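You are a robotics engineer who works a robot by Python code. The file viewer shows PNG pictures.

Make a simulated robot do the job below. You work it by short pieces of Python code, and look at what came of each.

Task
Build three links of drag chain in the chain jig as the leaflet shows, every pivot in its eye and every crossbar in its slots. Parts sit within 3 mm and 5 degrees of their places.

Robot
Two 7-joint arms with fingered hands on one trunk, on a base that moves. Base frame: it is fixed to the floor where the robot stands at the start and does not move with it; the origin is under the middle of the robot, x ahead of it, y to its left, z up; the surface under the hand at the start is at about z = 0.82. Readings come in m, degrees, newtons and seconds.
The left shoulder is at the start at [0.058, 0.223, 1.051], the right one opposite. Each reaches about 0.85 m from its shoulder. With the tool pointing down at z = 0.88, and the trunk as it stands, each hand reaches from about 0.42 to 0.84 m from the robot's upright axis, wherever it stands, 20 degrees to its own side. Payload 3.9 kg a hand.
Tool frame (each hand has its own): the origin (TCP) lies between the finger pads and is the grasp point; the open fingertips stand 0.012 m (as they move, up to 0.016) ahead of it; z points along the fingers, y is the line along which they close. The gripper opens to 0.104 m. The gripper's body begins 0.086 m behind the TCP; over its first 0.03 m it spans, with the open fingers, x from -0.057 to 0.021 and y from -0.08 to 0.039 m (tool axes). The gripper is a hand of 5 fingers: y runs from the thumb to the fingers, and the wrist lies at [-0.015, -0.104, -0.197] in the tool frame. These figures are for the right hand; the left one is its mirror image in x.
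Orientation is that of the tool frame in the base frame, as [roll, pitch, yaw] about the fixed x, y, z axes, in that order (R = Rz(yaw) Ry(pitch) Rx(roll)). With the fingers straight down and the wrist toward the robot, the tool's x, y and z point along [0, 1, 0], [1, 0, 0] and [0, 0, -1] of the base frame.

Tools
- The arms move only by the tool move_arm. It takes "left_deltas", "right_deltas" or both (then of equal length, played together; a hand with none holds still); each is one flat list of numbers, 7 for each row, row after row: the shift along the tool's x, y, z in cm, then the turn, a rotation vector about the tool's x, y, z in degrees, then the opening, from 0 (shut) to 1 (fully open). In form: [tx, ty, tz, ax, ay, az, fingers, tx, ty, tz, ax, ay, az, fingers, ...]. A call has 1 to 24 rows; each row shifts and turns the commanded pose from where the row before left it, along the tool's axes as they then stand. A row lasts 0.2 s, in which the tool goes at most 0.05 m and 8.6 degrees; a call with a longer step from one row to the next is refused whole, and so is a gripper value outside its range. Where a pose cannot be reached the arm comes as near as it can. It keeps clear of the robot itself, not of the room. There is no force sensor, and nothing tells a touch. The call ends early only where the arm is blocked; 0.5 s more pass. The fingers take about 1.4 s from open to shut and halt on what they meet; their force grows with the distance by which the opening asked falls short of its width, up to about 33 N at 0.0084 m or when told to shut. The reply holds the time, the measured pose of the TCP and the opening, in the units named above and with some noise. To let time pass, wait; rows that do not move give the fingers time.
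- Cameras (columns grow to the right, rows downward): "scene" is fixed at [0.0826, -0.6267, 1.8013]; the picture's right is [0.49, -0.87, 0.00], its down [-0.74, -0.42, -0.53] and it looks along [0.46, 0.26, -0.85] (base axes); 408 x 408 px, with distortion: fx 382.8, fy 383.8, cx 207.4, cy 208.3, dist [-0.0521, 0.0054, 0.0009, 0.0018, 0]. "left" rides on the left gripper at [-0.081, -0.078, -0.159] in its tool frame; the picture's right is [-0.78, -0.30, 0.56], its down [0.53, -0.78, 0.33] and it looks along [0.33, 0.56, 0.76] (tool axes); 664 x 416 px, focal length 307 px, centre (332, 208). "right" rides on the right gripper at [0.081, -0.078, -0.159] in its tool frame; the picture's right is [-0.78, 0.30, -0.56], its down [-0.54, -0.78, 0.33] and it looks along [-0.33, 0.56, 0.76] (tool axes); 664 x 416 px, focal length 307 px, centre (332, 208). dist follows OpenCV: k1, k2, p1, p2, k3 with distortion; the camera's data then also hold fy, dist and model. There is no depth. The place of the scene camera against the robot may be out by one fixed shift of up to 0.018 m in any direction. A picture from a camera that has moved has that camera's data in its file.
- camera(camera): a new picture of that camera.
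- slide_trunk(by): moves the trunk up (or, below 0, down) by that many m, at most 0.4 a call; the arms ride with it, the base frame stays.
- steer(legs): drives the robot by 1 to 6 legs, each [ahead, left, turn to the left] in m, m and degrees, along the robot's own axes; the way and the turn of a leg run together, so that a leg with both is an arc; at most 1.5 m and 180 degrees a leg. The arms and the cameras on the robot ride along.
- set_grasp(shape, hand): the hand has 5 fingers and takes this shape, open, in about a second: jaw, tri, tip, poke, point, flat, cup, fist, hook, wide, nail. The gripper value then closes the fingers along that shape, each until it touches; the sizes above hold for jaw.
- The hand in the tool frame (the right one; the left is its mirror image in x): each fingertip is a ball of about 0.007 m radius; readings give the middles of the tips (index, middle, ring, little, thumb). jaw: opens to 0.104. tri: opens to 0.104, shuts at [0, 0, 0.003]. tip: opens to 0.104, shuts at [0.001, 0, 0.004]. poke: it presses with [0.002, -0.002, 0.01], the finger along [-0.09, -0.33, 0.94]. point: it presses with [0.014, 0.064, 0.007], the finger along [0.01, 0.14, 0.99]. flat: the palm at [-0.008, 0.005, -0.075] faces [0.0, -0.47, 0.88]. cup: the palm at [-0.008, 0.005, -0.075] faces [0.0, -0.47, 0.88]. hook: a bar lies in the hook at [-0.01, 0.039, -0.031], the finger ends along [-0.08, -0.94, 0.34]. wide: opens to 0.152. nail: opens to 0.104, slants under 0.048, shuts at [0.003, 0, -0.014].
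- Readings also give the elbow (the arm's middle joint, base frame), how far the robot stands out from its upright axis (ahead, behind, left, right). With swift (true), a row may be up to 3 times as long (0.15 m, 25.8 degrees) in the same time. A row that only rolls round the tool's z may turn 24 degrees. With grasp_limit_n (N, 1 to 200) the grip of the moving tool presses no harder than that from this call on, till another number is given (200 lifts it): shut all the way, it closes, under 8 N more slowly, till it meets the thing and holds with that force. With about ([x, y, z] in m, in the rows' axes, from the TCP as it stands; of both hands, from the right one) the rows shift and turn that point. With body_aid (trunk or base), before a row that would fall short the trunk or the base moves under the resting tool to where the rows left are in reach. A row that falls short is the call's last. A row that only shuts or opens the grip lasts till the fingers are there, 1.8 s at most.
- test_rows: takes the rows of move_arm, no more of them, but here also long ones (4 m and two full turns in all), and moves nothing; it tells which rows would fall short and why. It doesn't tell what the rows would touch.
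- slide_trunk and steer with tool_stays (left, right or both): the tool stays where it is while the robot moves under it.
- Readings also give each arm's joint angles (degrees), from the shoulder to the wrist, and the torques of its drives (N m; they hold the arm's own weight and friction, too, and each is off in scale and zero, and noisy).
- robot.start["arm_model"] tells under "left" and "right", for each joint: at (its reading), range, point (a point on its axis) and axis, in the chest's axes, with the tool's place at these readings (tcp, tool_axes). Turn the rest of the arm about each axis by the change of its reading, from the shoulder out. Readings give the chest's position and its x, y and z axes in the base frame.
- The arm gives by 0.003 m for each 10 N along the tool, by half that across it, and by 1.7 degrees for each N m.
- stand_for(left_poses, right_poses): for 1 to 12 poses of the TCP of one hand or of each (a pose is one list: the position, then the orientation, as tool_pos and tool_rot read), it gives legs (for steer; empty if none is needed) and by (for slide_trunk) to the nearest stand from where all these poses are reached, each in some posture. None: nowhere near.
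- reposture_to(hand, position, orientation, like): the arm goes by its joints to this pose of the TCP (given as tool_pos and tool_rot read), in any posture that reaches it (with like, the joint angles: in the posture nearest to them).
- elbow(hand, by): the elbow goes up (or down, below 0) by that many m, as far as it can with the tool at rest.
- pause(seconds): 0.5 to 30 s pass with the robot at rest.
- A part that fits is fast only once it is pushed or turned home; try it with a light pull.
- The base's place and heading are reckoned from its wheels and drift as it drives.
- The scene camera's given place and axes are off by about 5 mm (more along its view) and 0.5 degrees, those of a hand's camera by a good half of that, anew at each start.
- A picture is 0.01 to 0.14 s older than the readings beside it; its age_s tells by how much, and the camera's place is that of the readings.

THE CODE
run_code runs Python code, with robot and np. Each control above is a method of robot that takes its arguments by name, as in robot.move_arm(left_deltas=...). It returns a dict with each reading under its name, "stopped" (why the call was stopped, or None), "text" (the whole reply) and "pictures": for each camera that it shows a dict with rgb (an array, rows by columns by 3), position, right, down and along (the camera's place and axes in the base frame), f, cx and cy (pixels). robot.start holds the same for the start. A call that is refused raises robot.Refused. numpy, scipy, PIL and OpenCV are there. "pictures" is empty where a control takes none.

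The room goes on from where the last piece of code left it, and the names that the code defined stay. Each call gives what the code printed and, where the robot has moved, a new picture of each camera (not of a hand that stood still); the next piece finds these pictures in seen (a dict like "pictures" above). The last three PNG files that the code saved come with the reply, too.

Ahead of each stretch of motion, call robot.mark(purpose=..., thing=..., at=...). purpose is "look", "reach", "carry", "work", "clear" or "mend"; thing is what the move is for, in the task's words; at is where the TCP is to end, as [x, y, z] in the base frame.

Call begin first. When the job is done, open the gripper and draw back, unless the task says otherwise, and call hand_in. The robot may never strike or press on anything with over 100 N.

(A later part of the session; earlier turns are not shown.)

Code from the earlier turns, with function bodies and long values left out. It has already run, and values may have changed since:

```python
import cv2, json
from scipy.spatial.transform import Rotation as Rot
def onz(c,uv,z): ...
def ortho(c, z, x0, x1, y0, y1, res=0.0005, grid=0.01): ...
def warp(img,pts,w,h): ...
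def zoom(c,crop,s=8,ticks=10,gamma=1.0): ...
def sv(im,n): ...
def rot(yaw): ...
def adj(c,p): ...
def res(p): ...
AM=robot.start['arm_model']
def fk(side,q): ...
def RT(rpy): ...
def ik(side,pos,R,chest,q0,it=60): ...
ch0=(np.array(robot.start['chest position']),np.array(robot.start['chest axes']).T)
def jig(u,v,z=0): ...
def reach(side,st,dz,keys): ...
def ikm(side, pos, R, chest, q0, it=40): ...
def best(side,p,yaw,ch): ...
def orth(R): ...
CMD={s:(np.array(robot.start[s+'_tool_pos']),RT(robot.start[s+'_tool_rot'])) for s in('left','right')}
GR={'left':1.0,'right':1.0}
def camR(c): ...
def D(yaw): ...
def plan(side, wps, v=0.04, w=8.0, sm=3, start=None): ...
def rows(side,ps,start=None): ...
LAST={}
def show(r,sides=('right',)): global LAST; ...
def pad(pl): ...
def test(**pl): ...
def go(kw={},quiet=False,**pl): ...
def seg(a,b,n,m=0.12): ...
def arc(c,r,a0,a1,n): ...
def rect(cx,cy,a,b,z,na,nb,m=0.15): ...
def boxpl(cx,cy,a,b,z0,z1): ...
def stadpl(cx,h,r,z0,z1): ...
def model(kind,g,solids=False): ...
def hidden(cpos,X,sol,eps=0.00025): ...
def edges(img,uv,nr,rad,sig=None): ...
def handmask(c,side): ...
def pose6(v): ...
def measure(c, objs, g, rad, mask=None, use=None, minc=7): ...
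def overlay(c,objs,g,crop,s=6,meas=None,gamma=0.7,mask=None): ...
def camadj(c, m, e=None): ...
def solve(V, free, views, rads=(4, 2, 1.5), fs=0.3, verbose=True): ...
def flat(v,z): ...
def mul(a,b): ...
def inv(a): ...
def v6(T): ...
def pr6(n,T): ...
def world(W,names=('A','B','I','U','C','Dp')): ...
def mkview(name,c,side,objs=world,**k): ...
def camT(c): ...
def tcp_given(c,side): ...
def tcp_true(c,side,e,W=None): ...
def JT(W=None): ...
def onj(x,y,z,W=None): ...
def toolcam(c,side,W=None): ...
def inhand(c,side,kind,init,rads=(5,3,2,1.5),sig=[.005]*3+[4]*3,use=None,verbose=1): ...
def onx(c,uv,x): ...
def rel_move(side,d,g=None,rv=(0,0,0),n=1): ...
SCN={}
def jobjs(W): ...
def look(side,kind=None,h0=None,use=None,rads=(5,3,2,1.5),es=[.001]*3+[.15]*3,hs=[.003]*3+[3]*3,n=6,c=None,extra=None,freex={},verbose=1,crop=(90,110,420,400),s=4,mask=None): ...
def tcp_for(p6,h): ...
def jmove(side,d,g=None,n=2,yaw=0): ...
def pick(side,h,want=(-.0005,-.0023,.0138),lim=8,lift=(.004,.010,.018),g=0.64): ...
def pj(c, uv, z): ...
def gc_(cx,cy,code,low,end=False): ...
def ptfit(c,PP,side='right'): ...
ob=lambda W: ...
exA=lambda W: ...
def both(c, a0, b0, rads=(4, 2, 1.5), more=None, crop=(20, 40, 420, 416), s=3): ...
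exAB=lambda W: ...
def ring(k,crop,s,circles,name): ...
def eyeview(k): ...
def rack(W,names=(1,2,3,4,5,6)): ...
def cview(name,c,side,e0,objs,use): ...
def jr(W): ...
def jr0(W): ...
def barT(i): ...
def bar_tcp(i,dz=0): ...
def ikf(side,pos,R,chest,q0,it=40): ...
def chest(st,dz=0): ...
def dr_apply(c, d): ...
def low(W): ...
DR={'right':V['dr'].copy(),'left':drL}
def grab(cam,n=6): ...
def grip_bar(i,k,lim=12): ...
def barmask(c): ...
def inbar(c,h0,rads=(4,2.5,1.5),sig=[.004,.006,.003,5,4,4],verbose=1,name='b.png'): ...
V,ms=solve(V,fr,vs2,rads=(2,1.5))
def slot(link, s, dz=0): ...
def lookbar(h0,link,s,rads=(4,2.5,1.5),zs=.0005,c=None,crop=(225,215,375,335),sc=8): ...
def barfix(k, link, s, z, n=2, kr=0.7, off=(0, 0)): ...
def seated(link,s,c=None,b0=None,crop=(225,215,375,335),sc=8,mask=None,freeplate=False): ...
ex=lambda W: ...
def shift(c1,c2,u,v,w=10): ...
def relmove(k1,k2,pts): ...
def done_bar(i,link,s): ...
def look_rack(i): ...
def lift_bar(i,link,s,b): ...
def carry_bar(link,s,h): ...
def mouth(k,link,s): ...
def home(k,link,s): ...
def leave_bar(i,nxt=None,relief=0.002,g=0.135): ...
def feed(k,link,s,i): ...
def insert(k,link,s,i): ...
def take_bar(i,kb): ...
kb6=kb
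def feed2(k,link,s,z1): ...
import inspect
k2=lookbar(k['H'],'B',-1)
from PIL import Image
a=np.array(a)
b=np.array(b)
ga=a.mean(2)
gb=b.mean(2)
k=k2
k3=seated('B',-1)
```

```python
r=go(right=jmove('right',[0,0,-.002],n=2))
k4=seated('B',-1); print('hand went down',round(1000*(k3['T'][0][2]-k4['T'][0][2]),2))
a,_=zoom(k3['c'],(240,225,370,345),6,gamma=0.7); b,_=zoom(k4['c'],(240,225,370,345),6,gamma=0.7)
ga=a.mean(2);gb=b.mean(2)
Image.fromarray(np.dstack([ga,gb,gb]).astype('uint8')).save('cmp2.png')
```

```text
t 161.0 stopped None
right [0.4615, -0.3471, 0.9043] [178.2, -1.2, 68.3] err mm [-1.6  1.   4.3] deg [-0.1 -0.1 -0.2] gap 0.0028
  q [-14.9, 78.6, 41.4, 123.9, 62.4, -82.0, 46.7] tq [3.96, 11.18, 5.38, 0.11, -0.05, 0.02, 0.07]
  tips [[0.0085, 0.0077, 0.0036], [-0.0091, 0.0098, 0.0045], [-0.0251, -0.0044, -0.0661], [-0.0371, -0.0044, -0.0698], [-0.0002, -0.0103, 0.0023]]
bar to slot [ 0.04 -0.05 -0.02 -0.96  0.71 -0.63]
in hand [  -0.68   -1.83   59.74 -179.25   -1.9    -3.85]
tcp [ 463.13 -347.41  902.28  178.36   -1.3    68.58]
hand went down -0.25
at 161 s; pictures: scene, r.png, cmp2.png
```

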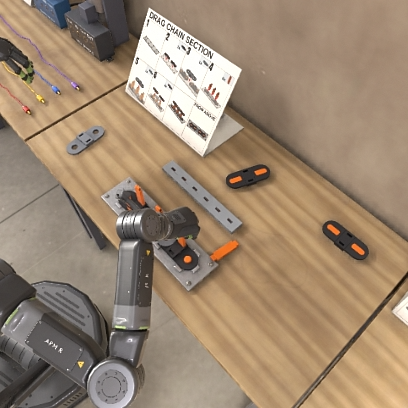

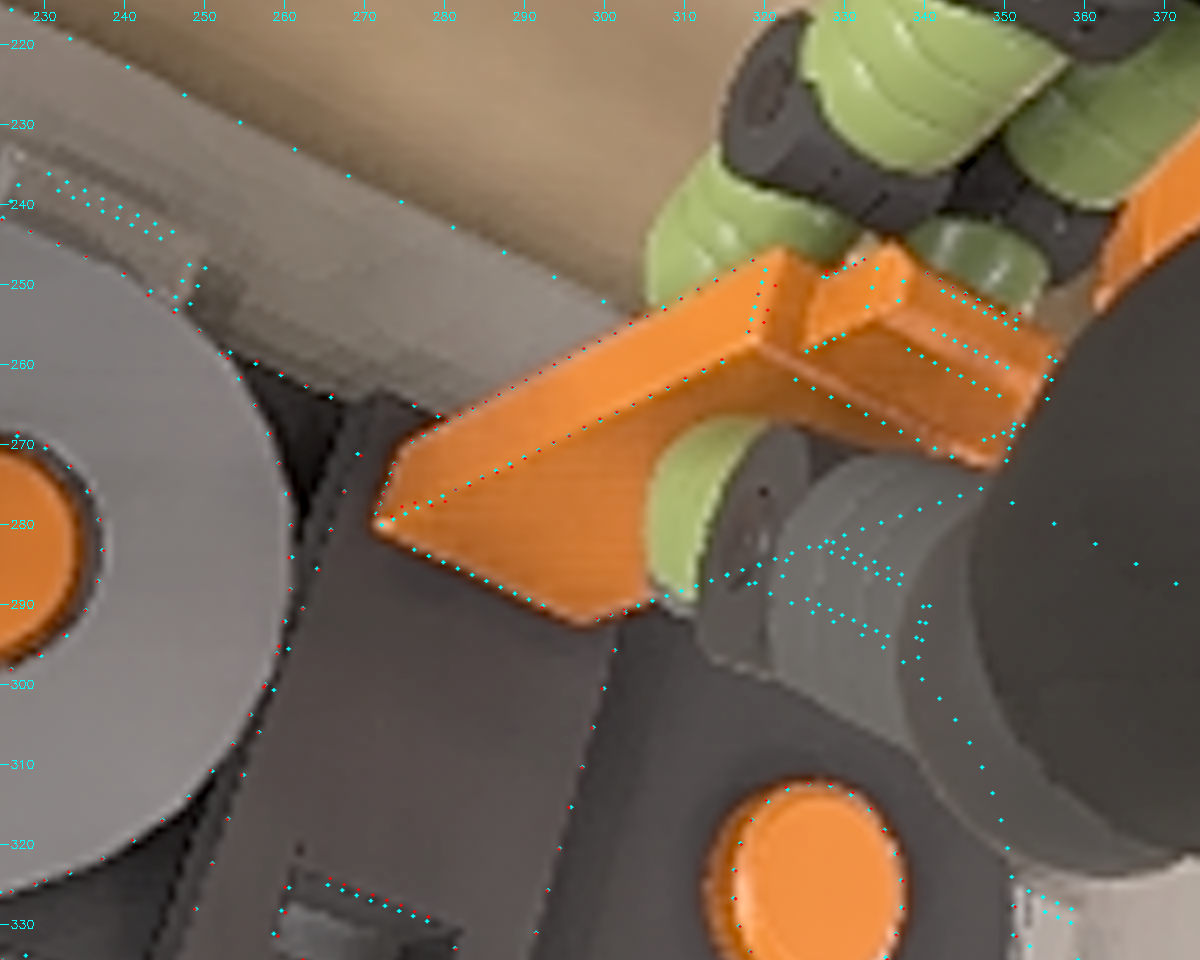

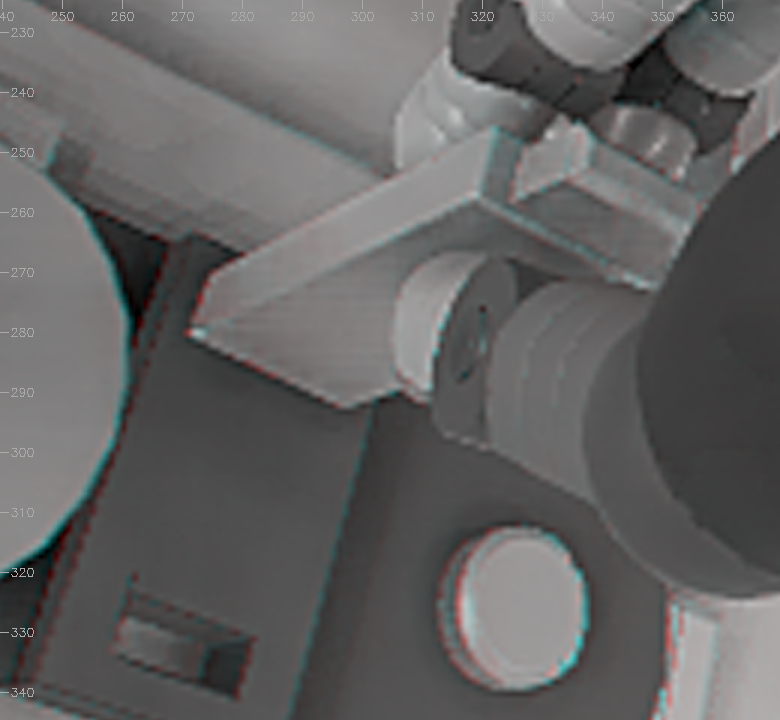

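```python
done_bar(6,'B',-1)
print({kk:(np.round(v,4) if not isinstance(v,dict) else v) for kk,v in V.items()})
print(SCN, DR)
S=grab('scene',12)
a,_=zoom(S,(185,220,265,300),12,gamma=0.8); sv(a,'s.png')
sv(kb6['c']['rgb'],'kb6.png')
print(kb6.keys())
import types
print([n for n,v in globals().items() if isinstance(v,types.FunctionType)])
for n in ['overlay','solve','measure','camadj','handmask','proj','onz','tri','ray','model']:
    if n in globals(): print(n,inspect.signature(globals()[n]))
```

```text
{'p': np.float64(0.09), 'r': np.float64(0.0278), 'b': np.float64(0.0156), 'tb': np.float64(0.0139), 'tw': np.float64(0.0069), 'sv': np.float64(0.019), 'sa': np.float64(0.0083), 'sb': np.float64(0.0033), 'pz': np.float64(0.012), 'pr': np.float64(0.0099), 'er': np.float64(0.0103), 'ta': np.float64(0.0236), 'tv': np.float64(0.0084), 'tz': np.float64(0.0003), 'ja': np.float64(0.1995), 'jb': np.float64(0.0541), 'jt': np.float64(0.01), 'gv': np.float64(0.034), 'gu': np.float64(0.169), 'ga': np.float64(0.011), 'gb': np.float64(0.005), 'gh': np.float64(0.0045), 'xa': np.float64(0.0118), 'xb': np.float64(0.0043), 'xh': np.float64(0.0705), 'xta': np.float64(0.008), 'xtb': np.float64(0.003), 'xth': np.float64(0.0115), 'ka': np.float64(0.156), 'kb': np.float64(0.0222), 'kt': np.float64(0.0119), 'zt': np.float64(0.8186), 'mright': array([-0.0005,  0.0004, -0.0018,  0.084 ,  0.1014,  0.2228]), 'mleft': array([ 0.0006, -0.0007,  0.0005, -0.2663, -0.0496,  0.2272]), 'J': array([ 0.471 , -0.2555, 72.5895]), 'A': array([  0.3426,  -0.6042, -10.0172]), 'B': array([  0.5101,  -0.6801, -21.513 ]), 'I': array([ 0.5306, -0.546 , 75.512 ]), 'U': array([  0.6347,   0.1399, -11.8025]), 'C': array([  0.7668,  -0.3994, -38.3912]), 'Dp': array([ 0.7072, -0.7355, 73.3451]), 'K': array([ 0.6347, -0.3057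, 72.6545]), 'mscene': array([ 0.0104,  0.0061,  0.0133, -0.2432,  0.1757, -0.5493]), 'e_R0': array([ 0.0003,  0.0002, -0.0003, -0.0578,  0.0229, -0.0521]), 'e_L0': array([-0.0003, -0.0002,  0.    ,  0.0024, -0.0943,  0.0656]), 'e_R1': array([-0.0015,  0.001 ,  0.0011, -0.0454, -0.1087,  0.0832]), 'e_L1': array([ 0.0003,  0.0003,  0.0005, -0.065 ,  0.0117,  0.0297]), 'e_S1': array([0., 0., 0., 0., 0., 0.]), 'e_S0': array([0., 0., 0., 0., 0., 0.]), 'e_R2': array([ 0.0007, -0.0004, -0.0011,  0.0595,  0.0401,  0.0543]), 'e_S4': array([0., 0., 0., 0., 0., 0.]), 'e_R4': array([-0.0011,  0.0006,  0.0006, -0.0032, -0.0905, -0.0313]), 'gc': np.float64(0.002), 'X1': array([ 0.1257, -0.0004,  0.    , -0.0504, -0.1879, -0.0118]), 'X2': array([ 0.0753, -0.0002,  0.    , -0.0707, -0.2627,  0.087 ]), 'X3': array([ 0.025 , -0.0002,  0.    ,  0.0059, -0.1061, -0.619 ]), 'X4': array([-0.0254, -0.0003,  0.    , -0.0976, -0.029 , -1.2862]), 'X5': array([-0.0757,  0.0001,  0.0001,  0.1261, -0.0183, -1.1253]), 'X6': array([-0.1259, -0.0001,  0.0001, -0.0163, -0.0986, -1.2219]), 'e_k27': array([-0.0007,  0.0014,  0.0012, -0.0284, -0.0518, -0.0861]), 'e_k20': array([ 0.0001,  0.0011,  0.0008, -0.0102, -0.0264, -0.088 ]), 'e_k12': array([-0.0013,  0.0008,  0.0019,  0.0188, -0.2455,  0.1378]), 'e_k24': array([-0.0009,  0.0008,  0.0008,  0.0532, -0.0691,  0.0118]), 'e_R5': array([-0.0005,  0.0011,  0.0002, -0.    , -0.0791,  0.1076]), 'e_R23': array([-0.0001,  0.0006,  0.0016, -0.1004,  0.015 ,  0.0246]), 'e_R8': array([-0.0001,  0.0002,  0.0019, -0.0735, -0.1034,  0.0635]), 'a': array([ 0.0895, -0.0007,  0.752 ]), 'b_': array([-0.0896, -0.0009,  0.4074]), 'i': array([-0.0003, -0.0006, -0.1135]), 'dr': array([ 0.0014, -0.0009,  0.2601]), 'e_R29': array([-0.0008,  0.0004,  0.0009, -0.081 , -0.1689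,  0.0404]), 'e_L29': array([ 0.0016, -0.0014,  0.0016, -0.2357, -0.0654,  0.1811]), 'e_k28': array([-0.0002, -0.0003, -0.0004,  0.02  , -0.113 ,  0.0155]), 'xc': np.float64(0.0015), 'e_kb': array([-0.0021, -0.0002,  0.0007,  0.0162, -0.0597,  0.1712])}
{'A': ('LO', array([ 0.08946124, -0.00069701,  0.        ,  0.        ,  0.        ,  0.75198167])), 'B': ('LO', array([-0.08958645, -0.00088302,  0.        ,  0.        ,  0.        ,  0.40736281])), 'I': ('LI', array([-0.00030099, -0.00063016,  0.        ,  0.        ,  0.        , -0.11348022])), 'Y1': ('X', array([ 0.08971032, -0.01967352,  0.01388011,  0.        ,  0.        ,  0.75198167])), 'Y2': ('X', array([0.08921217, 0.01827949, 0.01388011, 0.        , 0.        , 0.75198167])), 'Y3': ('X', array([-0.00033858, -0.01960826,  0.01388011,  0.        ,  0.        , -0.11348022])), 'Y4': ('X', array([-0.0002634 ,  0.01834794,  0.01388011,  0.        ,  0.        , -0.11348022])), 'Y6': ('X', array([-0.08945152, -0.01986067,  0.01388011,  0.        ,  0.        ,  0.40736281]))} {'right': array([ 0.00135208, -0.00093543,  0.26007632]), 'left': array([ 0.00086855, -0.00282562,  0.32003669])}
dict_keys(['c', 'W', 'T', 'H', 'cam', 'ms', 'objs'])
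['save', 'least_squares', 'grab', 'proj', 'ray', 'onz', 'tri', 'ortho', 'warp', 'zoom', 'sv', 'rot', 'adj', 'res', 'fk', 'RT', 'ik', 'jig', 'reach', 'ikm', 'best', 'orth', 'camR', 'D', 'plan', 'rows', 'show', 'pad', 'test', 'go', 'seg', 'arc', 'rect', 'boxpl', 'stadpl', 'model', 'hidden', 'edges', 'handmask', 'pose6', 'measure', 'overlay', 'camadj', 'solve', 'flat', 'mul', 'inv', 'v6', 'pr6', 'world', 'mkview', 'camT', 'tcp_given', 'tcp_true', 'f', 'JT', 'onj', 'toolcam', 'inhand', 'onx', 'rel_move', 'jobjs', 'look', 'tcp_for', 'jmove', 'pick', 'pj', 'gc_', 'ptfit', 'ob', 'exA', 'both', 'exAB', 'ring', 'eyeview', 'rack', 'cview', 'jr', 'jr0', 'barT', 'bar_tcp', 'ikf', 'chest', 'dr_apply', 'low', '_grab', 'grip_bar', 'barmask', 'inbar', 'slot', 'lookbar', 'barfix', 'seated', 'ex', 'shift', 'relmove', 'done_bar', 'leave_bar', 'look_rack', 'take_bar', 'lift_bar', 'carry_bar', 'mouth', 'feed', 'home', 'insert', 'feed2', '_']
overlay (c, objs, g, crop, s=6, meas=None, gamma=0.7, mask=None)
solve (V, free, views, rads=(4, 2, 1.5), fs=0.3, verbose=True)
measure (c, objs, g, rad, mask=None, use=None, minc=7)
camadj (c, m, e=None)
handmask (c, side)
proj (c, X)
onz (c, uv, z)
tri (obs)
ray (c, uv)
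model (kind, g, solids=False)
at 161 s; pictures: s.png, kb6.png
```

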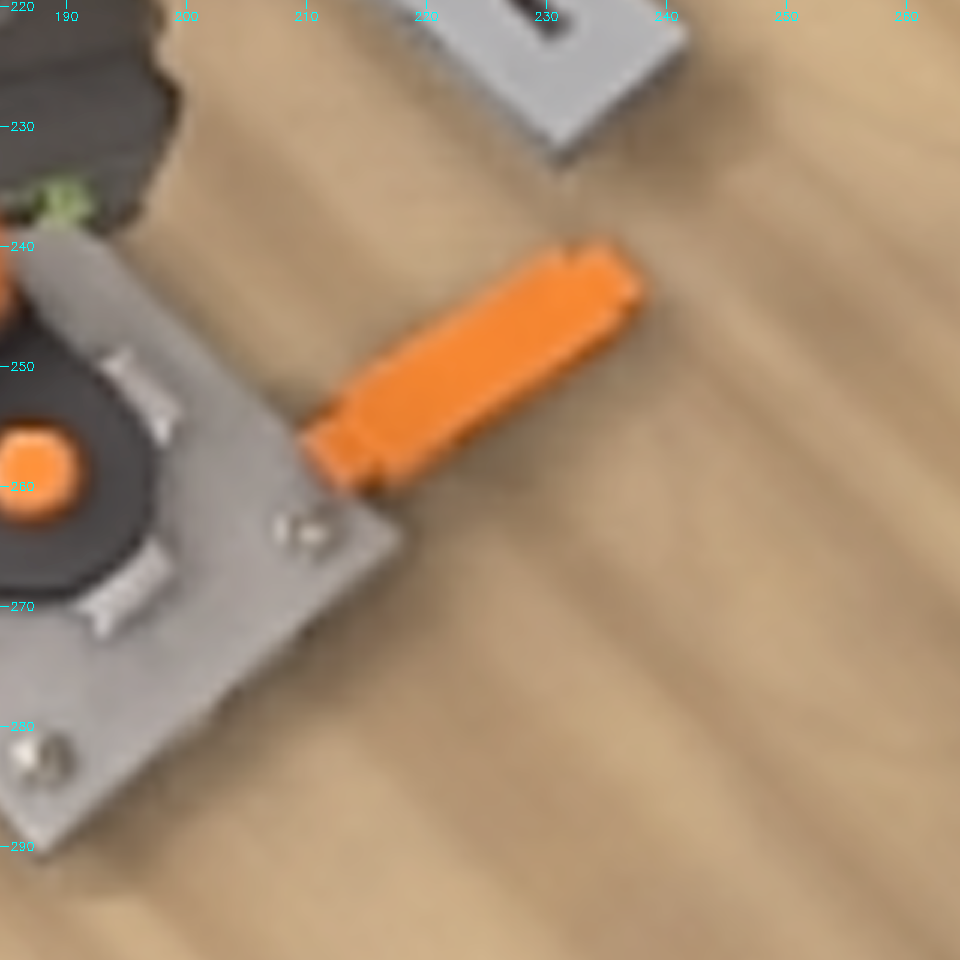

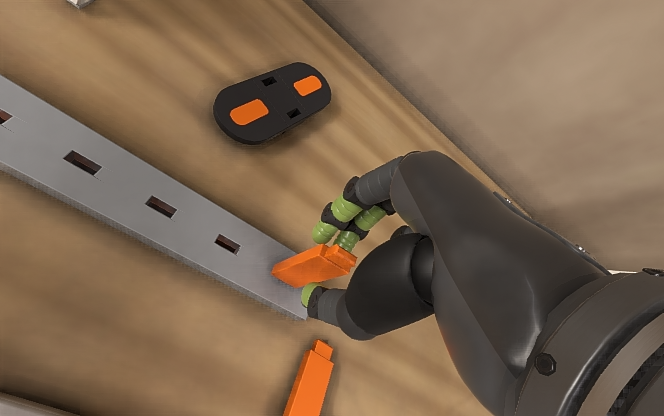

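```python
Sc=camadj(S,V['mscene'])
p1=onz(Sc,(211.5,257.5),0.829); p2=onz(Sc,(236.5,241.5),0.825); print(p1,p2,np.linalg.norm(p2-p1))
ax=(p2-p1)/np.linalg.norm(p2-p1); xx=np.cross([0,0,1],ax); xx/=np.linalg.norm(xx); R_=np.c_[xx,np.cross(ax,xx),ax]
F0=(p1+ax*.0115-[0,0,.002],R_)
W=dict(V); W['F']=np.zeros(6); W['es']=np.zeros(6)
def fob(W): 
    o=jobjs(W); o['F']=('X',mul(F0,pose6(W['F']))); o['K']=('K',flat(W['K'],W['zt']+W['kt'])); return o
m1=np.zeros(S['rgb'].shape[:2],np.uint8); m1[:238,:200]=1; m1[:,:178]=1
m2=np.ones((416,664),np.uint8); m2[335:,260:345]=0
vs=[dict(cam=lambda W:camadj(S,W['mscene'],W['es']),objs=fob,mask=m1,use=['F','J','B']),dict(cam=lambda W:kb6['cam'],objs=fob,mask=m2,use=['F'])]
W,ms=solve(W,{'F':(0,[.01,.01,.01,10,10,10]),'es':(0,[.001]*3+[.02]*3)},vs,(5,3,2,1.5))
F=mul(F0,pose6(W['F'])); print(F[0],F[1]); pr6('in jig',mul(inv(JT()),F))
print('ends',F[0]+F[1]@[0,0,-.0115],F[0]+F[1]@[0,0,.082], 'in jig',mul(inv(JT()),(F[0]+F[1]@[0,0,-.0115],np.eye(3)))[0])
sv(overlay(vs[0]['cam'](W),fob(W),W,(185,220,265,300),12,ms[0]),'s.png'); sv(overlay(kb6['cam'],fob(W),W,(260,320,360,416),10,ms[1]),'k.png')
```

```text
[ 0.47210175 -0.43721675  0.829     ] [ 0.55105367 -0.47315462  0.825     ] 0.08683856867615297
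None {'J': (162, 0.31), 'B': (106, 0.28), 'F': (98, 0.31)}
None {'F': (72, 0.19)}
F [-2.45  4.   -2.39  4.76  2.66 -0.61] +- [0.31 0.56 0.3  0.6  0.37 0.78]
es [-0.25  0.21 -0.22 -0.   -0.    0.  ] +- [0.38 0.4  0.95 0.02 0.02 0.02]
[ 0.47953811 -0.44329851  0.83057878] [[ 0.37117082  0.12309757  0.92036906]
 [ 0.92852592 -0.04015662 -0.36908949]
 [-0.00847511  0.99158178 -0.12920425]]
in jig [-176.68  -64.34    1.94   97.42    0.49   -4.38]
ends [ 0.46895386 -0.43905398  0.83206463] [ 0.55500837 -0.47356385  0.81998403] in jig [-0.17579321 -0.05296643  0.00342181]
at 161 s; pictures: s.png, k.png
```

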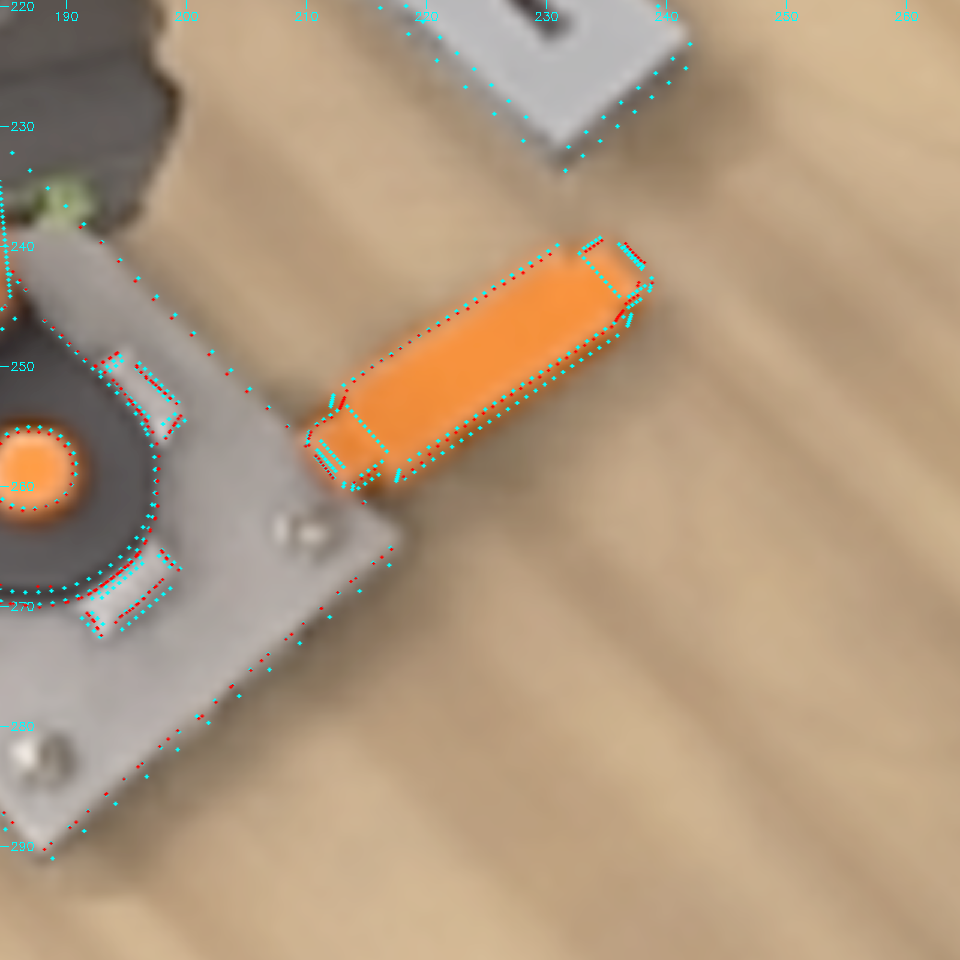

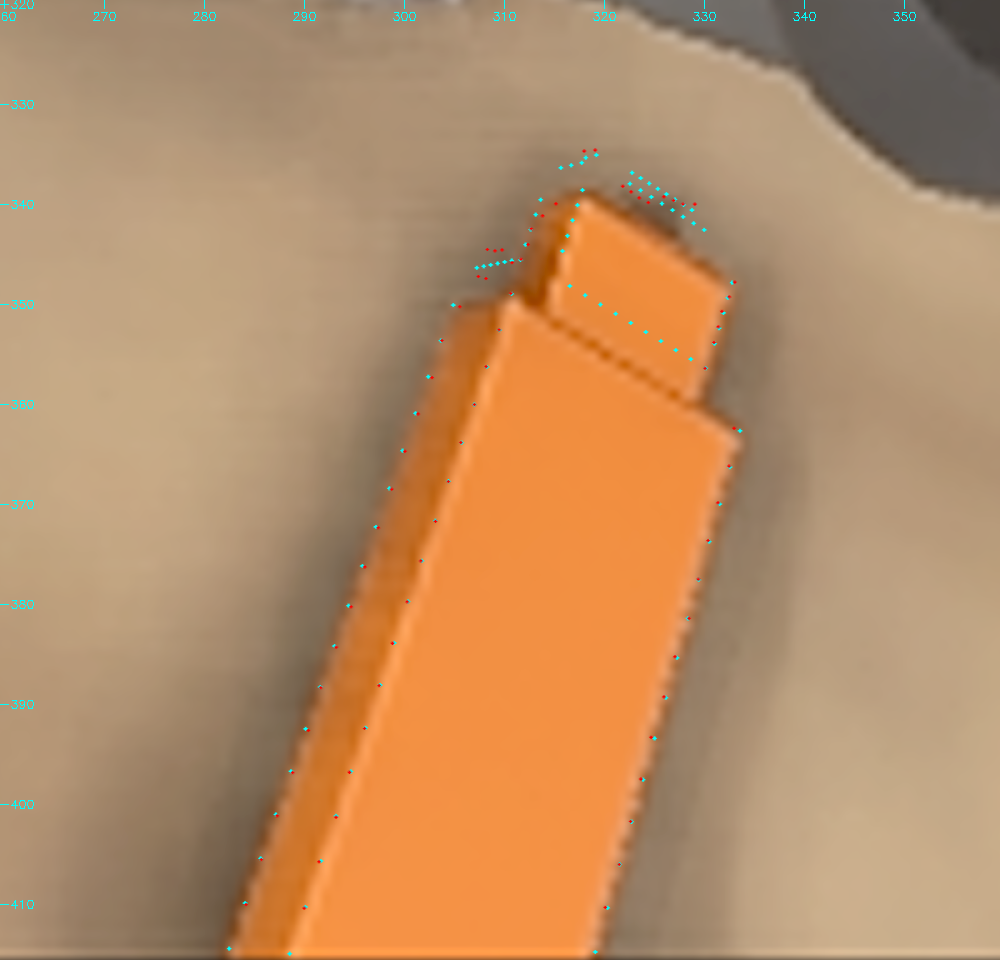

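```python
print(AM['right']['range'],AM['left']['range'])
print({kk:v for kk,v in LAST.items() if kk not in('pictures','text')})
rng=np.random.default_rng(0)
def bestq(side,pos,R,ch,n=10):
    rg=np.array(AM[side]['range']); o=[]
    for i in range(n):
        q0=rg[:,0]+(rg[:,1]-rg[:,0])*(0.15+0.7*rng.random(7))
        q,e,m=ikf(side,pos,R,ch,q0,50)
        if e<2e-3: o.append((round(m,0),np.round(q).astype(int).tolist()))
    o.sort(reverse=True); return o[:2]
def tilt(R,a):  # about the tool's y
    return R@Rot.from_euler('y',a,degrees=True).as_matrix()
S1=(0.04,0.109,0); S2=(0.04,-0.17,0)
Fp=np.array([0.487,-0.4463,0.831]); slotN=mul(JT(),pose6(slot('B',1)))[0]; print(slotN)
for st in(S1,(0.0,0.109,0),(-0.05,0.0,0),S2):
    ch=chest(st); print(st)
    print(' vert158',bestq('right',Fp,D(158),ch))
    print(' A pick',tilt(D(-22),41)[:,2].round(2),bestq('right',Fp,tilt(D(-22),41),ch))
    print(' A ins',tilt(D(162.6),-43)[:,2].round(2),bestq('right',slotN+[0,0,.065],tilt(D(162.6),-43),ch))
    print(' left ins',bestq('left',slotN+[0,0,.065],D(72.6),ch))
```

```text
[[-66.0, 170.0], [-23.0, 147.0], [-147.0, 147.0], [2.0, 144.0], [-164.0, 164.0], [-115.0, 115.0], [-172.0, 172.0]] [[-66.0, 170.0], [-23.0, 147.0], [-147.0, 147.0], [2.0, 144.0], [-164.0, 164.0], [-115.0, 115.0], [-172.0, 172.0]]
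{'stopped': None, 't': 161.0, 'left_tool_pos': [0.5593, 0.2695, 1.0799], 'left_tool_rot': [179.9, 0.0, 30.0], 'left_finger_gap': 0.1036, 'left_shape': 'jaw', 'left_fingertips': [[-0.0056, 0.0574, 0.0023], [0.0109, 0.0595, 0.0046], [0.0282, 0.0601, -0.0002], [0.0431, 0.0572, -0.0189], [-0.0005, -0.0578, 0.002]], 'left_joint angles': [103.7, 40.8, -52.5, 88.8, 98.8, -93.4, -7.4], 'left_joint torques': [15.84, -1.66, 3.93, 0.89, 0.18, 0.94, -0.12], 'left_elbow': [0.3546, 0.5315, 1.0814], 'right_tool_pos': [0.4615, -0.3471, 0.9043], 'right_tool_rot': [178.2, -1.2, 68.3], 'right_finger_gap': 0.0028, 'right_shape': 'tri', 'right_fingertips': [[0.0085, 0.0077, 0.0036], [-0.0091, 0.0098, 0.0045], [-0.0251, -0.0044, -0.0661], [-0.0371, -0.0044, -0.0698], [-0.0002, -0.0103, 0.0023]], 'right_joint angles': [-14.9, 78.6, 41.4, 123.9, 62.4, -82.0, 46.7], 'right_joint torques': [3.96, 11.18, 5.38, 0.11, -0.05, 0.02, 0.07], 'right_elbow': [0.0867, -0.4389, 0.9964], "right joints allow a turn about the tool's z of": [130.0, -210.0], 'trunk travel left (down, up)': [-0.174, 0.218], 'robot x, y, heading': [0.0399, 0.1085, 0.2], 'stands out': [0.594, 0.424, 0.505, 0.617], 'chest position': [0.059, 0.1099, 1.0565], 'chest axes': [[0.986, -0.0016, -0.1667], [0.0018, 1.0, 0.0007], [0.1667, -0.0009, 0.986]]}
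[ 0.4269025  -0.33566288  0.84252293]
(0.04, 0.109, 0)
 vert158 [(np.float64(31.0), [108, 78, -107, 59, -47, 84, 89]), (np.float64(28.0), [-38, 113, 13, 59, -17, 75, 75])]
 A pick [ 0.61 -0.25 -0.75] [(np.float64(22.0), [36, 0, 38, 118, 142, 85, -112]), (np.float64(13.0), [20, 28, 19, 118, -18, -102, 98])]
 A ins [ 0.65 -0.2  -0.73] [(np.float64(21.0), [145, 9, 115, 123, 90, 90, -30]), (np.float64(21.0), [145, 9, 115, 123, -89, -90, 150])]
 left ins []
(0.0, 0.109, 0)
 vert158 [(np.float64(29.0), [103, 69, -101, 47, -46, 86, 86]), (np.float64(26.0), [94, 70, -86, 47, 126, -89, -92])]
 A pick [ 0.61 -0.25 -0.75] [(np.float64(21.0), [42, -2, 38, 111, -43, -81, 69]), (np.float64(19.0), [112, 79, -119, 111, -145, 90, -14])]
 A ins [ 0.65 -0.2  -0.73] [(np.float64(26.0), [72, 110, -67, 118, 127, -34, -96]), (np.float64(26.0), [-11, 61, 47, 118, -86, 72, 101])]
 left ins []
(-0.05, 0.0, 0)
 vert158 [(np.float64(36.0), [90, 65, -78, 63, -60, 79, 106]), (np.float64(34.0), [85, 65, -71, 63, -63, 81, 107])]
 A pick [ 0.61 -0.25 -0.75] [(np.float64(15.0), [108, 59, -116, 108, -137, 100, -2]), (np.float64(13.0), [103, 60, -109, 108, -139, 102, -4])]
 A ins [ 0.65 -0.2  -0.73] [(np.float64(18.0), [104, 92, -92, 126, 86, -38, -51]), (np.float64(18.0), [20, 56, 14, 126, 74, -75, -58])]
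 left ins [(np.float64(-16.0), [112, -39, -95, 38, -107, 72, -115]), (np.float64(-17.0), [100, -40, -73, 38, -135, 81, -121])]
(0.04, -0.17, 0)
 vert158 [(np.float64(34.0), [113, 74, -110, 110, -64, 53, 137]), (np.float64(34.0), [112, 74, -109, 110, -65, 53, 137])]
 A pick [ 0.61 -0.25 -0.75] [(np.float64(7.0), [23, -15, -11, 126, -71, -108, 94]), (np.float64(7.0), [23, -15, -12, 126, -71, -108, 94])]
 A ins [ 0.65 -0.2  -0.73] [(np.float64(-10.0), [152, 60, -143, 154, 34, -46, 31]), (np.float64(-10.0), [48, 55, -29, 154, 50, -84, -12])]
 left ins [(np.float64(17.0), [119, -6, -94, 104, -110, 82, -83]), (np.float64(17.0), [116, -6, -93, 104, 68, -84, 96])]
at 161 s; pictures: none, as the robot has not moved
```

```python
qR=np.array(LAST['right_joint angles']); qL=np.array(LAST['left_joint angles'])
print(ch0)
tasks={'L1':('left',[.427,-.336,.905],D(72.6)),'L1u':('left',[.427,-.336,.96],D(72.6)),'L2':('left',[.635,.140,.833],D(-12)),'L3':('left',[.471,-.2555,.94],D(72.6)),
 'R1':('right',[.767,-.399,.833],D(142)),'R2':('right',[.498,-.170,.945],D(72.6)),'R3':('right',[.707,-.736,.833],D(73)),'R4':('right',[.444,-.341,.945],D(72.6))}
def ev(st,dz):
    ch=chest(st,dz); o={}
    for n,(s,p,R) in tasks.items():
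        q,e,m=ikf(s,np.array(p),R,ch,qR if s=='right' else qL,40); o[n]=(round(m) if e<2e-3 else -99,q)
    return o
import time; t0=time.time(); res_=[]
for x,y in[(0.04,-0.17),(0.08,-0.15),(0.04,-0.24),(0.0,-0.24),(0.0,-0.3),(0.06,-0.2)]:
  for hd in(0,-10,-17):
    for dz in(0,0.1,0.18):
        o=ev((x,y,hd),dz); res_.append((min(v[0] for v in o.values()),x,y,hd,dz,[v[0] for v in o.values()]))
res_.sort(reverse=True)
print(list(tasks))
for r_ in res_: print(r_)
print(time.time()-t0)
```

```text
(array([ 0.0193, -0.0029,  1.0561]), array([[ 0.9859,  0.    ,  0.1676],
       [ 0.0004,  1.    , -0.0021],
       [-0.1676,  0.0021,  0.9859]]))
['L1', 'L1u', 'L2', 'L3', 'R1', 'R2', 'R3', 'R4']
(-18, 0.08, -0.15, 0, 0, [12, 13, 25, 28, -4, -18, 11, -1])
(-20, 0.08, -0.15, 0, 0.1, [11, 11, 30, 27, -16, -20, -5, -5])
(-21, 0.04, -0.17, 0, 0, [17, 18, 18, 33, -13, -21, 3, 7])
(-26, 0.06, -0.2, 0, 0, [21, 22, 17, 26, -8, -26, 12, 5])
(-27, 0.08, -0.15, -10, 0, [20, 22, 26, 23, -23, -27, -3, 6])
(-28, 0.06, -0.2, 0, 0.1, [20, 21, 23, 23, -19, -28, -3, 2])
(-30, 0.08, -0.15, 0, 0.18, [13, 12, 32, 27, -30, -21, -25, -2])
(-32, 0.06, -0.2, 0, 0.18, [22, 21, 10, 26, -32, -29, -20, -2])
(-33, 0.04, -0.24, 0, 0, [27, 30, 7, 24, -16, -33, 10, -3])
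(-99, 0.08, -0.15, -10, 0.18, [20, 19, 36, 24, -99, -30, -99, -1])
(-99, 0.08, -0.15, -10, 0.1, [19, 19, 32, 21, -99, -29, -17, 3])
(-99, 0.08, -0.15, -17, 0.18, [19, 21, 41, 19, -99, -37, -99, -7])
(-99, 0.08, -0.15, -17, 0.1, [23, 25, 35, 16, -99, -36, -99, -3])
(-99, 0.08, -0.15, -17, 0, [26, 27, 27, 18, -99, -34, -15, -1])
(-99, 0.06, -0.2, -10, 0.18, [22, 24, 30, 19, -99, -39, -32, -10])
(-99, 0.06, -0.2, -10, 0.1, [24, 24, 27, 16, -99, -38, -14, -7])
(-99, 0.06, -0.2, -10, 0, [24, 27, 20, 18, -99, -36, -1, -4])
(-99, 0.06, -0.2, -17, 0.18, [18, 20, 33, 13, -99, -46, -99, -15])
(-99, 0.06, -0.2, -17, 0.1, [19, 19, 29, 10, -99, -45, -99, -13])
(-99, 0.06, -0.2, -17, 0, [20, 22, 21, 13, -99, -43, -13, -11])
(-99, 0.04, -0.17, 0, 0.18, [18, 17, -99, 31, -99, -23, -99, 3])
(-99, 0.04, -0.17, 0, 0.1, [17, 17, 23, 31, -99, -22, -13, 4])
(-99, 0.04, -0.17, -10, 0.18, [25, 26, 30, 26, -99, -34, -99, -5])
(-99, 0.04, -0.17, -10, 0.1, [26, 26, 28, 23, -99, -33, -99, -1])
(-99, 0.04, -0.17, -10, 0, [26, 27, 21, 26, -99, -31, -14, 1])
(-99, 0.04, -0.17, -17, 0.18, [22, 24, 33, 21, -99, -41, -99, -11])
(-99, 0.04, -0.17, -17, 0.1, [25, 27, 29, 18, -99, -40, -99, -8])
(-99, 0.04, -0.17, -17, 0, [27, 30, 22, 20, -99, -38, -99, -7])
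(-99, 0.04, -0.24, 0, 0.18, [28, 28, -99, 24, -99, -35, -18, -8])
(-99, 0.04, -0.24, 0, 0.1, [27, 26, -99, 21, -23, -34, -3, -5])
(-99, 0.04, -0.24, -10, 0.18, [23, 21, -3, 16, -99, -45, -32, -16])
(-99, 0.04, -0.24, -10, 0.1, [20, 19, 20, 14, -99, -45, -14, -14])
(-99, 0.04, -0.24, -10, 0, [20, 23, 13, 16, -99, -43, -2, -13])
(-99, 0.04, -0.24, -17, 0.18, [19, 16, 21, 11, -99, -53, -99, -22])
(-99, 0.04, -0.24, -17, 0.1, [14, 14, 23, 8, -99, -52, -99, -21])
(-99, 0.04, -0.24, -17, 0, [15, 18, 14, 11, -99, -50, -17, -19])
(-99, 0.0, -0.24, 0, 0.18, [31, 31, -99, 31, -99, -35, -99, -7])
(-99, 0.0, -0.24, 0, 0.1, [31, 31, -99, 29, -99, -34, -14, -4])
(-99, 0.0, -0.24, 0, 0, [31, 31, -99, 31, -99, -33, 0, -3])
(-99, 0.0, -0.24, -10, 0.18, [28, 26, -99, 23, -99, -46, -99, -17])
(-99, 0.0, -0.24, -10, 0.1, [25, 24, -99, 20, -99, -45, -99, -15])
(-99, 0.0, -0.24, -10, 0, [25, 28, -99, 23, -99, -44, -99, -13])
(-99, 0.0, -0.24, -17, 0.18, [24, 21, -99, 17, -99, -54, -99, -23])
(-99, 0.0, -0.24, -17, 0.1, [20, 19, 2, 15, -99, -53, -99, -22])
(-99, 0.0, -0.24, -17, 0, [20, 23, 9, 17, -99, -52, -99, -21])
(-99, 0.0, -0.3, 0, 0.18, [28, 25, -99, 25, -99, -45, -21, -17])
(-99, 0.0, -0.3, 0, 0.1, [24, 23, -99, 23, -99, -44, -7, -15])
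(-99, 0.0, -0.3, 0, 0, [24, 27, -99, 25, -99, -44, 4, -14])
(-99, 0.0, -0.3, -10, 0.18, [21, 17, -99, 17, -99, -57, -99, -26])
(-99, 0.0, -0.3, -10, 0.1, [16, 15, -99, 14, -99, -56, -20, -25])
(-99, 0.0, -0.3, -10, 0, [16, 19, -99, 17, -99, -55, -12, -24])
(-99, 0.0, -0.3, -17, 0.18, [16, 12, -99, 12, -99, -65, -99, -33])
(-99, 0.0, -0.3, -17, 0.1, [11, 10, -99, 9, -99, -64, -99, -33])
(-99, 0.0, -0.3, -17, 0, [11, 14, -99, 11, -99, -63, -99, -31])
17.053510665893555
at 161 s; pictures: none, as the robot has not moved
```

```python
seedsR=[qR,np.array([108,78,-107,70,-50,80,100.]),np.array([100,70,-86,70,126,-89,-80.]),np.array([100,40,52,89,-99,-93,7.]),np.array([60,50,-30,90,90,-90,-40.])]
t0=time.time()
for st,dz in[((0.08,-0.15,0),0),((0.04,-0.17,0),0),((0.08,-0.08,0),0),((0.10,-0.05,-10),0),((0.10,0.0,-17),0),((0.12,-0.02,-17),-0.05),((0.06,-0.1,0),-0.06),((0.04,-0.17,0),-0.08),((0.04,-0.17,10),0),((0.06,-0.17,15),0)]:
    ch=chest(st,dz); print(st,dz,'table',round((0.401-st[0])*.952-(-0.097-st[1])*.305,3))
    for n in('R1','R2','R3','R4'):
        s,p,R=tasks[n]; o=[]
        for q0 in seedsR:
            q,e,m=ikf(s,np.array(p),R,ch,q0,40); o.append((round(m) if e<2e-3 else -99,np.round(q).astype(int).tolist()))
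        print('  ',n,[a[0] for a in o],max(o)[1])
    print('   left',[round(ikf('left',np.array(tasks[n][1]),tasks[n][2],ch,qL)[2]) for n in('L1','L2','L3')])
print(time.time()-t0)
```

```text
(0.08, -0.15, 0) 0 table 0.289
   R1 [-4, 40, 40, -96, 38] [103, 35, -103, 50, -54, 56, 132]
   R2 [-18, -125, 24, -15, -13] [132, 16, -102, 120, 84, -90, 119]
   R3 [11, -18, 44, 35, 44] [101, 62, -97, 54, 87, -49, 11]
   R4 [-1, -113, -1, -14, -3] [119, 54, -85, 145, 78, -103, 105]
   left [12, 25, 28]
(0.04, -0.17, 0) 0 table 0.321
   R1 [-13, 14, 14, -110, 14] [100, 20, -102, 24, -48, 63, 123]
   R2 [-21, -119, 27, -14, -8] [131, 13, -104, 110, 82, -88, 113]
   R3 [3, -14, 33, 33, 33] [101, 53, -98, 43, 91, -49, 8]
   R4 [7, -111, 7, -13, -2] [122, 48, -91, 137, 75, -99, 103]
   left [17, 18, 33]
(0.08, -0.08, 0) 0 table 0.311
   R1 [-6, 29, 29, -95, 29] [101, 37, -101, 39, -50, 63, 121]
   R2 [-5, -119, 16, -14, -8] [128, 30, -99, 128, 79, -94, 113]
   R3 [-5, 10, 14, 14, 14] [99, 53, -95, 24, 105, -51, -16]
   R4 [-2, -96, -2, -12, -2] [114, 72, -79, 146, 76, -100, 87]
   left [0, 29, 16]
(0.1, -0.05, -10) 0 table 0.301
   R1 [-20, -3, -3, -109, -3] [98, 13, -87, 7, 122, -75, -73]
   R2 [-9, -114, 17, -15, -1] [127, 26, -97, 127, 78, -90, 108]
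   R3 [-99, -99, -99, -99, -99] [100, 39, -113, 15, -53, 49, 156]
   R4 [2, -90, 2, -14, 2] [115, 66, -83, 142, 74, -93, 81]
   left [3, 32, 20]
(0.1, 0.0, -17) 0 table 0.316
   R1 [-99, -99, -99, -99, -99] [98, 10, -101, 9, -43, 73, 104]
   R2 [-6, -104, 19, -16, 7] [125, 29, -96, 125, 74, -87, 98]
   R3 [-99, -99, -99, -99, -99] [97, 32, -111, 10, -49, 48, 149]
   R4 [10, -78, 10, -14, 10] [115, 66, -86, 134, 73, -85, 69]
   left [2, 36, 19]
(0.12, -0.02, -17) -0.05 table 0.291
   R1 [-99, -99, -99, -99, -99] [103, 12, -101, 14, -45, 76, 110]
   R2 [-8, -106, 20, -19, 8] [134, 26, -94, 124, 85, -87, 98]
   R3 [-99, -99, -99, -99, -99] [103, 32, -111, 12, -53, 53, 153]
   R4 [9, -80, 9, -16, 9] [124, 63, -83, 135, 83, -91, 71]
   left [4, 32, 21]
(0.06, -0.1, 0) -0.06 table 0.324
   R1 [-5, 18, 18, -106, 18] [106, 29, -101, 28, -49, 70, 121]
   R2 [-8, -113, 25, -16, -4] [139, 26, -101, 118, 89, -90, 106]
   R3 [-1, 7, 10, 10, 10] [105, 49, -95, 20, 100, -57, -14]
   R4 [7, -95, 7, -13, 1] [129, 63, -84, 137, 85, -102, 87]
   left [5, 22, 21]
(0.04, -0.17, 0) -0.08 table 0.321
   R1 [-15, 10, 10, -116, 10] [107, 18, -102, 20, -49, 71, 125]
   R2 [-20, -112, 26, -18, -5] [141, 13, -102, 104, 92, -89, 104]
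   R3 [10, -13, 31, 31, 31] [109, 52, -96, 41, 89, -58, 7]
   R4 [12, -104, 14, -16, -1] [139, 47, -94, 130, 89, -98, 96]
   left [19, 11, 34]
(0.04, -0.17, 10) 0 table 0.321
   R1 [-1, 39, 40, -96, 39] [97, 44, -89, 50, 114, -60, -44]
   R2 [-10, -124, 22, -12, -15] [131, 24, -105, 119, 82, -93, 119]
   R3 [19, -21, 45, 43, 45] [100, 72, -94, 55, 85, -50, 13]
   R4 [-1, -114, -1, -11, -6] [119, 61, -85, 145, 77, -107, 105]
   left [8, -7, 23]
(0.06, -0.17, 15) 0 table 0.302
   R1 [8, 32, 53, 18, 39] [97, 58, -90, 65, 111, -57, -37]
   R2 [-6, -131, 16, -12, -21] [131, 29, -103, 126, 84, -99, 124]
   R3 [40, -24, 55, 40, 53] [96, 85, -90, 65, 82, -51, 16]
   R4 [-7, -118, -7, -10, -10] [117, 67, -79, 151, 83, -113, 110]
   left [3, -7, 18]
9.408002614974976
at 161 s; pictures: none, as the robot has not moved
```

```python
# refit with the physical slope (far shoulder on the table, tongue on the jig's edge)
axh=np.array([F[1][0,2],F[1][1,2],0]); axh/=np.linalg.norm(axh); sl=np.radians(6.3)
az=axh*np.cos(sl)-np.array([0,0,1])*np.sin(sl); fx=np.cross([0,0,1],axh); FB=(np.array([0.4785,-0.4429,0.8306]),np.c_[fx,np.cross(az,fx),az])
yawP=np.degrees(np.arctan2(-axh[1],-axh[0])); print(yawP)
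sG=0.047; pG=FB[0]+az*sG; TP=(np.array([pG[0],pG[1],V['zt']+.0135]),D(yawP)); HB=mul(inv(TP),FB); pr6('bar in right',HB)
TLrel=mul(HB,(np.array([0,0,.0085]),np.eye(3)))
ch=chest((0.04,-0.17,0)); out=[]
for p in([0.52,-0.2,1.0],[0.55,-0.12,1.0],[0.58,-0.2,1.02],[0.56,-0.28,1.0]):
  for psi in(90,105,120,135):
    for phi in(35,50,65):
        RR=tilt(D(psi),phi); TL=mul((np.array(p),RR),TLrel)
        a=max((round(m) if e<2e-3 else -99,np.round(q).astype(int).tolist()) for q,e,m in[ikf('right',np.array(p),RR,ch,q0,30) for q0 in(seedsR[0],seedsR[2])])
        q,e,m=ikf('left',TL[0],TL[1],ch,qL,30); b=(round(m) if e<2e-3 else -99,np.round(q).astype(int).tolist())
        out.append((min(a[0],b[0]),p,psi,phi,a,b,RR[:,0].round(2)))
out.sort(key=lambda a:-a[0])
for o in out[:25]: print(o)
```

```text
158.14806155127934
bar in right [ 46.72  -0.     1.54 -83.7    0.    90.  ]
(44, [0.58, -0.2, 1.02], 105, 35, (44, [121, 41, -96, 100, 100, -46, 58]), (44, [70, 33, -39, 100, 105, -46, -30]), array([-0.21,  0.79,  0.57]))
(43, [0.58, -0.2, 1.02], 105, 50, (43, [118, 46, -99, 101, 113, -33, 52]), (48, [83, 31, -46, 96, 100, -58, -20]), array([-0.17,  0.62,  0.77]))
(39, [0.56, -0.28, 1.0], 105, 50, (39, [112, 59, -94, 105, 118, -38, 40]), (46, [84, 24, -53, 98, 89, -51, -9]), array([-0.17,  0.62,  0.77]))
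(37, [0.55, -0.12, 1.0], 105, 35, (39, [121, 32, -98, 105, 87, -43, 78]), (37, [60, 45, -30, 107, 117, -50, -39]), array([-0.21,  0.79,  0.57]))
(37, [0.55, -0.12, 1.0], 105, 50, (37, [123, 36, -107, 107, 93, -23, 79]), (40, [76, 45, -40, 104, 108, -60, -25]), array([-0.17,  0.62,  0.77]))
(37, [0.58, -0.2, 1.02], 105, 65, (37, [107, 50, -93, 101, 127, -25, 41]), (45, [96, 26, -54, 88, 99, -70, -15]), array([-0.11,  0.41,  0.91]))
(37, [0.56, -0.28, 1.0], 105, 35, (37, [117, 55, -94, 107, 103, -48, 49]), (41, [71, 27, -48, 103, 91, -38, -19]), array([-0.21,  0.79,  0.57]))
(36, [0.58, -0.2, 1.02], 90, 35, (36, [122, 41, -96, 108, 81, -52, 88]), (44, [73, 25, -35, 83, 120, -65, -49]), array([0.  , 0.82, 0.57]))
(36, [0.58, -0.2, 1.02], 120, 50, (36, [107, 42, -85, 88, 128, -49, 25]), (36, [85, 36, -52, 108, 78, -52, 9]), array([-0.32,  0.56,  0.77]))
(35, [0.55, -0.12, 1.0], 120, 65, (35, [97, 37, -83, 94, 129, -34, 30]), (35, [91, 43, -52, 109, 90, -66, 4]), array([-0.21,  0.37,  0.91]))
(33, [0.55, -0.12, 1.0], 90, 35, (33, [120, 30, -94, 111, 70, -56, 104]), (39, [65, 35, -28, 90, 125, -70, -51]), array([0.  , 0.82, 0.57]))
(33, [0.58, -0.2, 1.02], 90, 50, (33, [122, 47, -102, 111, 79, -34, 95]), (44, [85, 25, -44, 80, 114, -71, -40]), array([0.  , 0.64, 0.77]))
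(33, [0.56, -0.28, 1.0], 120, 50, (33, [102, 54, -82, 93, 131, -54, 17]), (34, [87, 26, -59, 110, 63, -51, 23]), array([-0.32,  0.56,  0.77]))
(32, [0.55, -0.12, 1.0], 105, 65, (32, [122, 38, -115, 107, 121, -5, 57]), (44, [90, 40, -50, 99, 104, -71, -18]), array([-0.11,  0.41,  0.91]))
(32, [0.56, -0.28, 1.0], 105, 65, (32, [97, 62, -83, 104, 132, -34, 29]), (41, [96, 18, -59, 89, 91, -64, -6]), array([-0.11,  0.41,  0.91]))
(31, [0.52, -0.2, 1.0], 120, 65, (31, [93, 51, -77, 103, 133, -40, 26]), (31, [95, 34, -58, 113, 81, -66, 20]), array([-0.21,  0.37,  0.91]))
(31, [0.58, -0.2, 1.02], 120, 65, (31, [93, 42, -72, 87, 133, -49, 23]), (46, [97, 29, -58, 98, 84, -66, 8]), array([-0.21,  0.37,  0.91]))
(29, [0.52, -0.2, 1.0], 105, 35, (29, [120, 47, -95, 115, 90, -46, 71]), (29, [64, 40, -40, 115, 100, -40, -22]), array([-0.21,  0.79,  0.57]))
(29, [0.55, -0.12, 1.0], 90, 50, (29, [116, 36, -97, 115, 59, -42, 117]), (41, [78, 37, -40, 89, 120, -74, -43]), array([0.  , 0.64, 0.77]))
(29, [0.58, -0.2, 1.02], 120, 35, (47, [116, 39, -91, 91, 117, -51, 30]), (29, [72, 40, -47, 115, 73, -35, 6]), array([-0.41,  0.71,  0.57]))
(29, [0.58, -0.2, 1.02], 135, 65, (29, [89, 31, -63, 69, 135, -71, 11]), (38, [101, 29, -63, 106, 70, -69, 32]), array([-0.3 ,  0.3 ,  0.91]))
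(29, [0.56, -0.28, 1.0], 90, 35, (29, [119, 56, -94, 115, 83, -52, 78]), (42, [72, 19, -42, 87, 113, -56, -45]), array([0.  , 0.82, 0.57]))
(28, [0.52, -0.2, 1.0], 105, 50, (28, [119, 52, -101, 116, 99, -30, 67]), (33, [79, 38, -47, 111, 95, -54, -10]), array([-0.17,  0.62,  0.77]))
(28, [0.52, -0.2, 1.0], 105, 65, (28, [114, 56, -104, 116, 120, -16, 50]), (40, [92, 32, -54, 104, 95, -67, -4]), array([-0.11,  0.41,  0.91]))
(28, [0.56, -0.28, 1.0], 90, 50, (28, [117, 62, -99, 116, 87, -34, 78]), (41, [84, 18, -49, 84, 107, -62, -35]), array([0.  , 0.64, 0.77]))
at 161 s; pictures: none, as the robot has not moved
```

```python
p,R=CMD['right']; g=0.135
a=[(p+[0,0,.0025],R,0),(p+[0,0,.0025],R,g)]+[(p+[0,0,z],R,g) for z in(.008,.019,.033)]
pre=TP[0]+[0,0,.034]
st=(a[-1][0],R); g0=GR['right']; GR['right']=g
pr=plan('right',[(p+[0.004,-.004,.052],R,0.18,0.02),(np.array([.500,-.42,.945]),D(118),0.32),(pre,TP[1],0.39)],v=0.035,w=8.2,sm=2,start=st); GR['right']=g0
t=test(right=a+pr)
if 'every row' in t['text']:
    robot.mark(purpose='clear',thing='crossbar 6',at=(p+[0,0,.033]).tolist()); r=go(right=a,quiet=True)
    robot.mark(purpose='mend',thing='fallen crossbar',at=TP[0].tolist()); r=go(right=pr)
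```

```text
18 rows: every row is in reach
right fingertips at the last pose, as now bent (base frame): [[0.515, -0.449, 0.86], [0.532, -0.454, 0.86], [0.542, -0.472, 0.93], [0.553, -0.478, 0.934], [0.517, -0.469, 0.861]]
t 166.3 stopped None
right [0.5212, -0.4606, 0.8646] [179.8, 0.2, 158.1] err mm [-0.7 -0.3 -1.5] deg [ 0.1 -0.3 -0. ] gap 0.0387
  q [-51.7, 114.5, 38.4, 45.1, 153.4, -86.0, -100.4] tq [11.26, 8.96, 4.91, -3.44, 0.67, -0.09, 0.03]
  tips [[0.009, 0.0271, 0.0043], [-0.0093, 0.0263, 0.0036], [-0.0248, -0.0072, -0.0562], [-0.0362, -0.008, -0.0618], [-0.0008, -0.0277, 0.0031]]
at 166 s; pictures: scene, right
```

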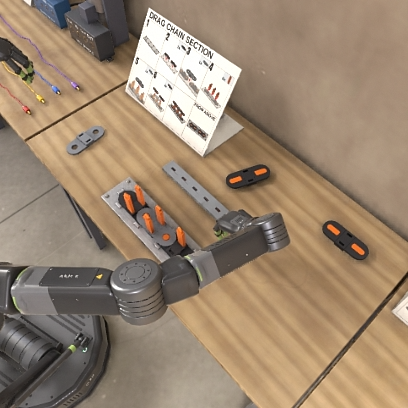

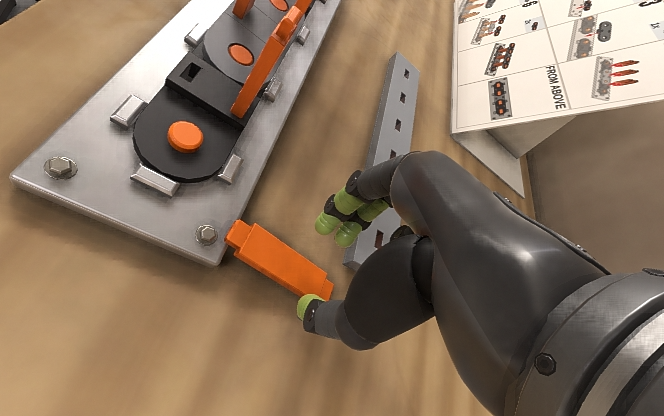

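```python
def polymask(c,pg):
    m=np.zeros(c['rgb'].shape[:2],np.uint8); cv2.fillPoly(m,[np.array(pg,np.int32)],1); return m
mk=polymask(seen['right'],[(664,264),(612,268),(560,220),(500,186),(440,147),(405,149),(365,160),(340,185),(318,210),(312,230),(335,250),(358,252),(348,285),(340,296),(315,290),(294,298),(294,320),(310,336),(345,348),(370,353),(432,322),(445,370),(475,416),(664,416)])
ex=lambda W:{'F':('X',mul(FB,pose6(W['f']))),'K':('K',flat(W['K'],W['zt']+W['kt']))}
kf=look('right',extra=ex,freex={'f':(np.zeros(6),[.003,.001,.003,1,3,1])},use=['A','B','I','F','K','Y6','J'],es=[.0015]*3+[.15]*3,mask=mk,crop=(190,190,380,345),s=7)
FB2=mul(FB,pose6(kf['W']['f'])); pr6('bar in tool',mul(inv(kf['T']),FB2)); pr6('want',HB)
sv(overlay(kf['cam'],kf['objs'],kf['W'],(100,0,340,210),5,kf['ms']),'r2.png')
```

```text
None {'J': (373, 0.47), 'A': (19, 0.22), 'B': (200, 0.28), 'I': (143, 0.28), 'Y6': (100, 0.43), 'F': (92, 0.12), 'K': (86, 0.19)}
e [ 0.22 -0.7   1.54 -0.18 -0.27  0.16] +- [0.16 0.21 0.14 0.05 0.03 0.04]
f [ 0.19 -0.18  0.57  0.75 -0.97 -1.94] +- [0.33 0.74 0.22 0.82 0.43 0.64]
tcp [ 522.34 -461.51  864.27  179.92    0.05  158.15]
bar in tool [ 47.1    1.1   33.87 -82.93  -2.12  90.75]
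want [ 46.72  -0.     1.54 -83.7    0.    90.  ]
at 166 s; pictures: r.png, r2.png
```

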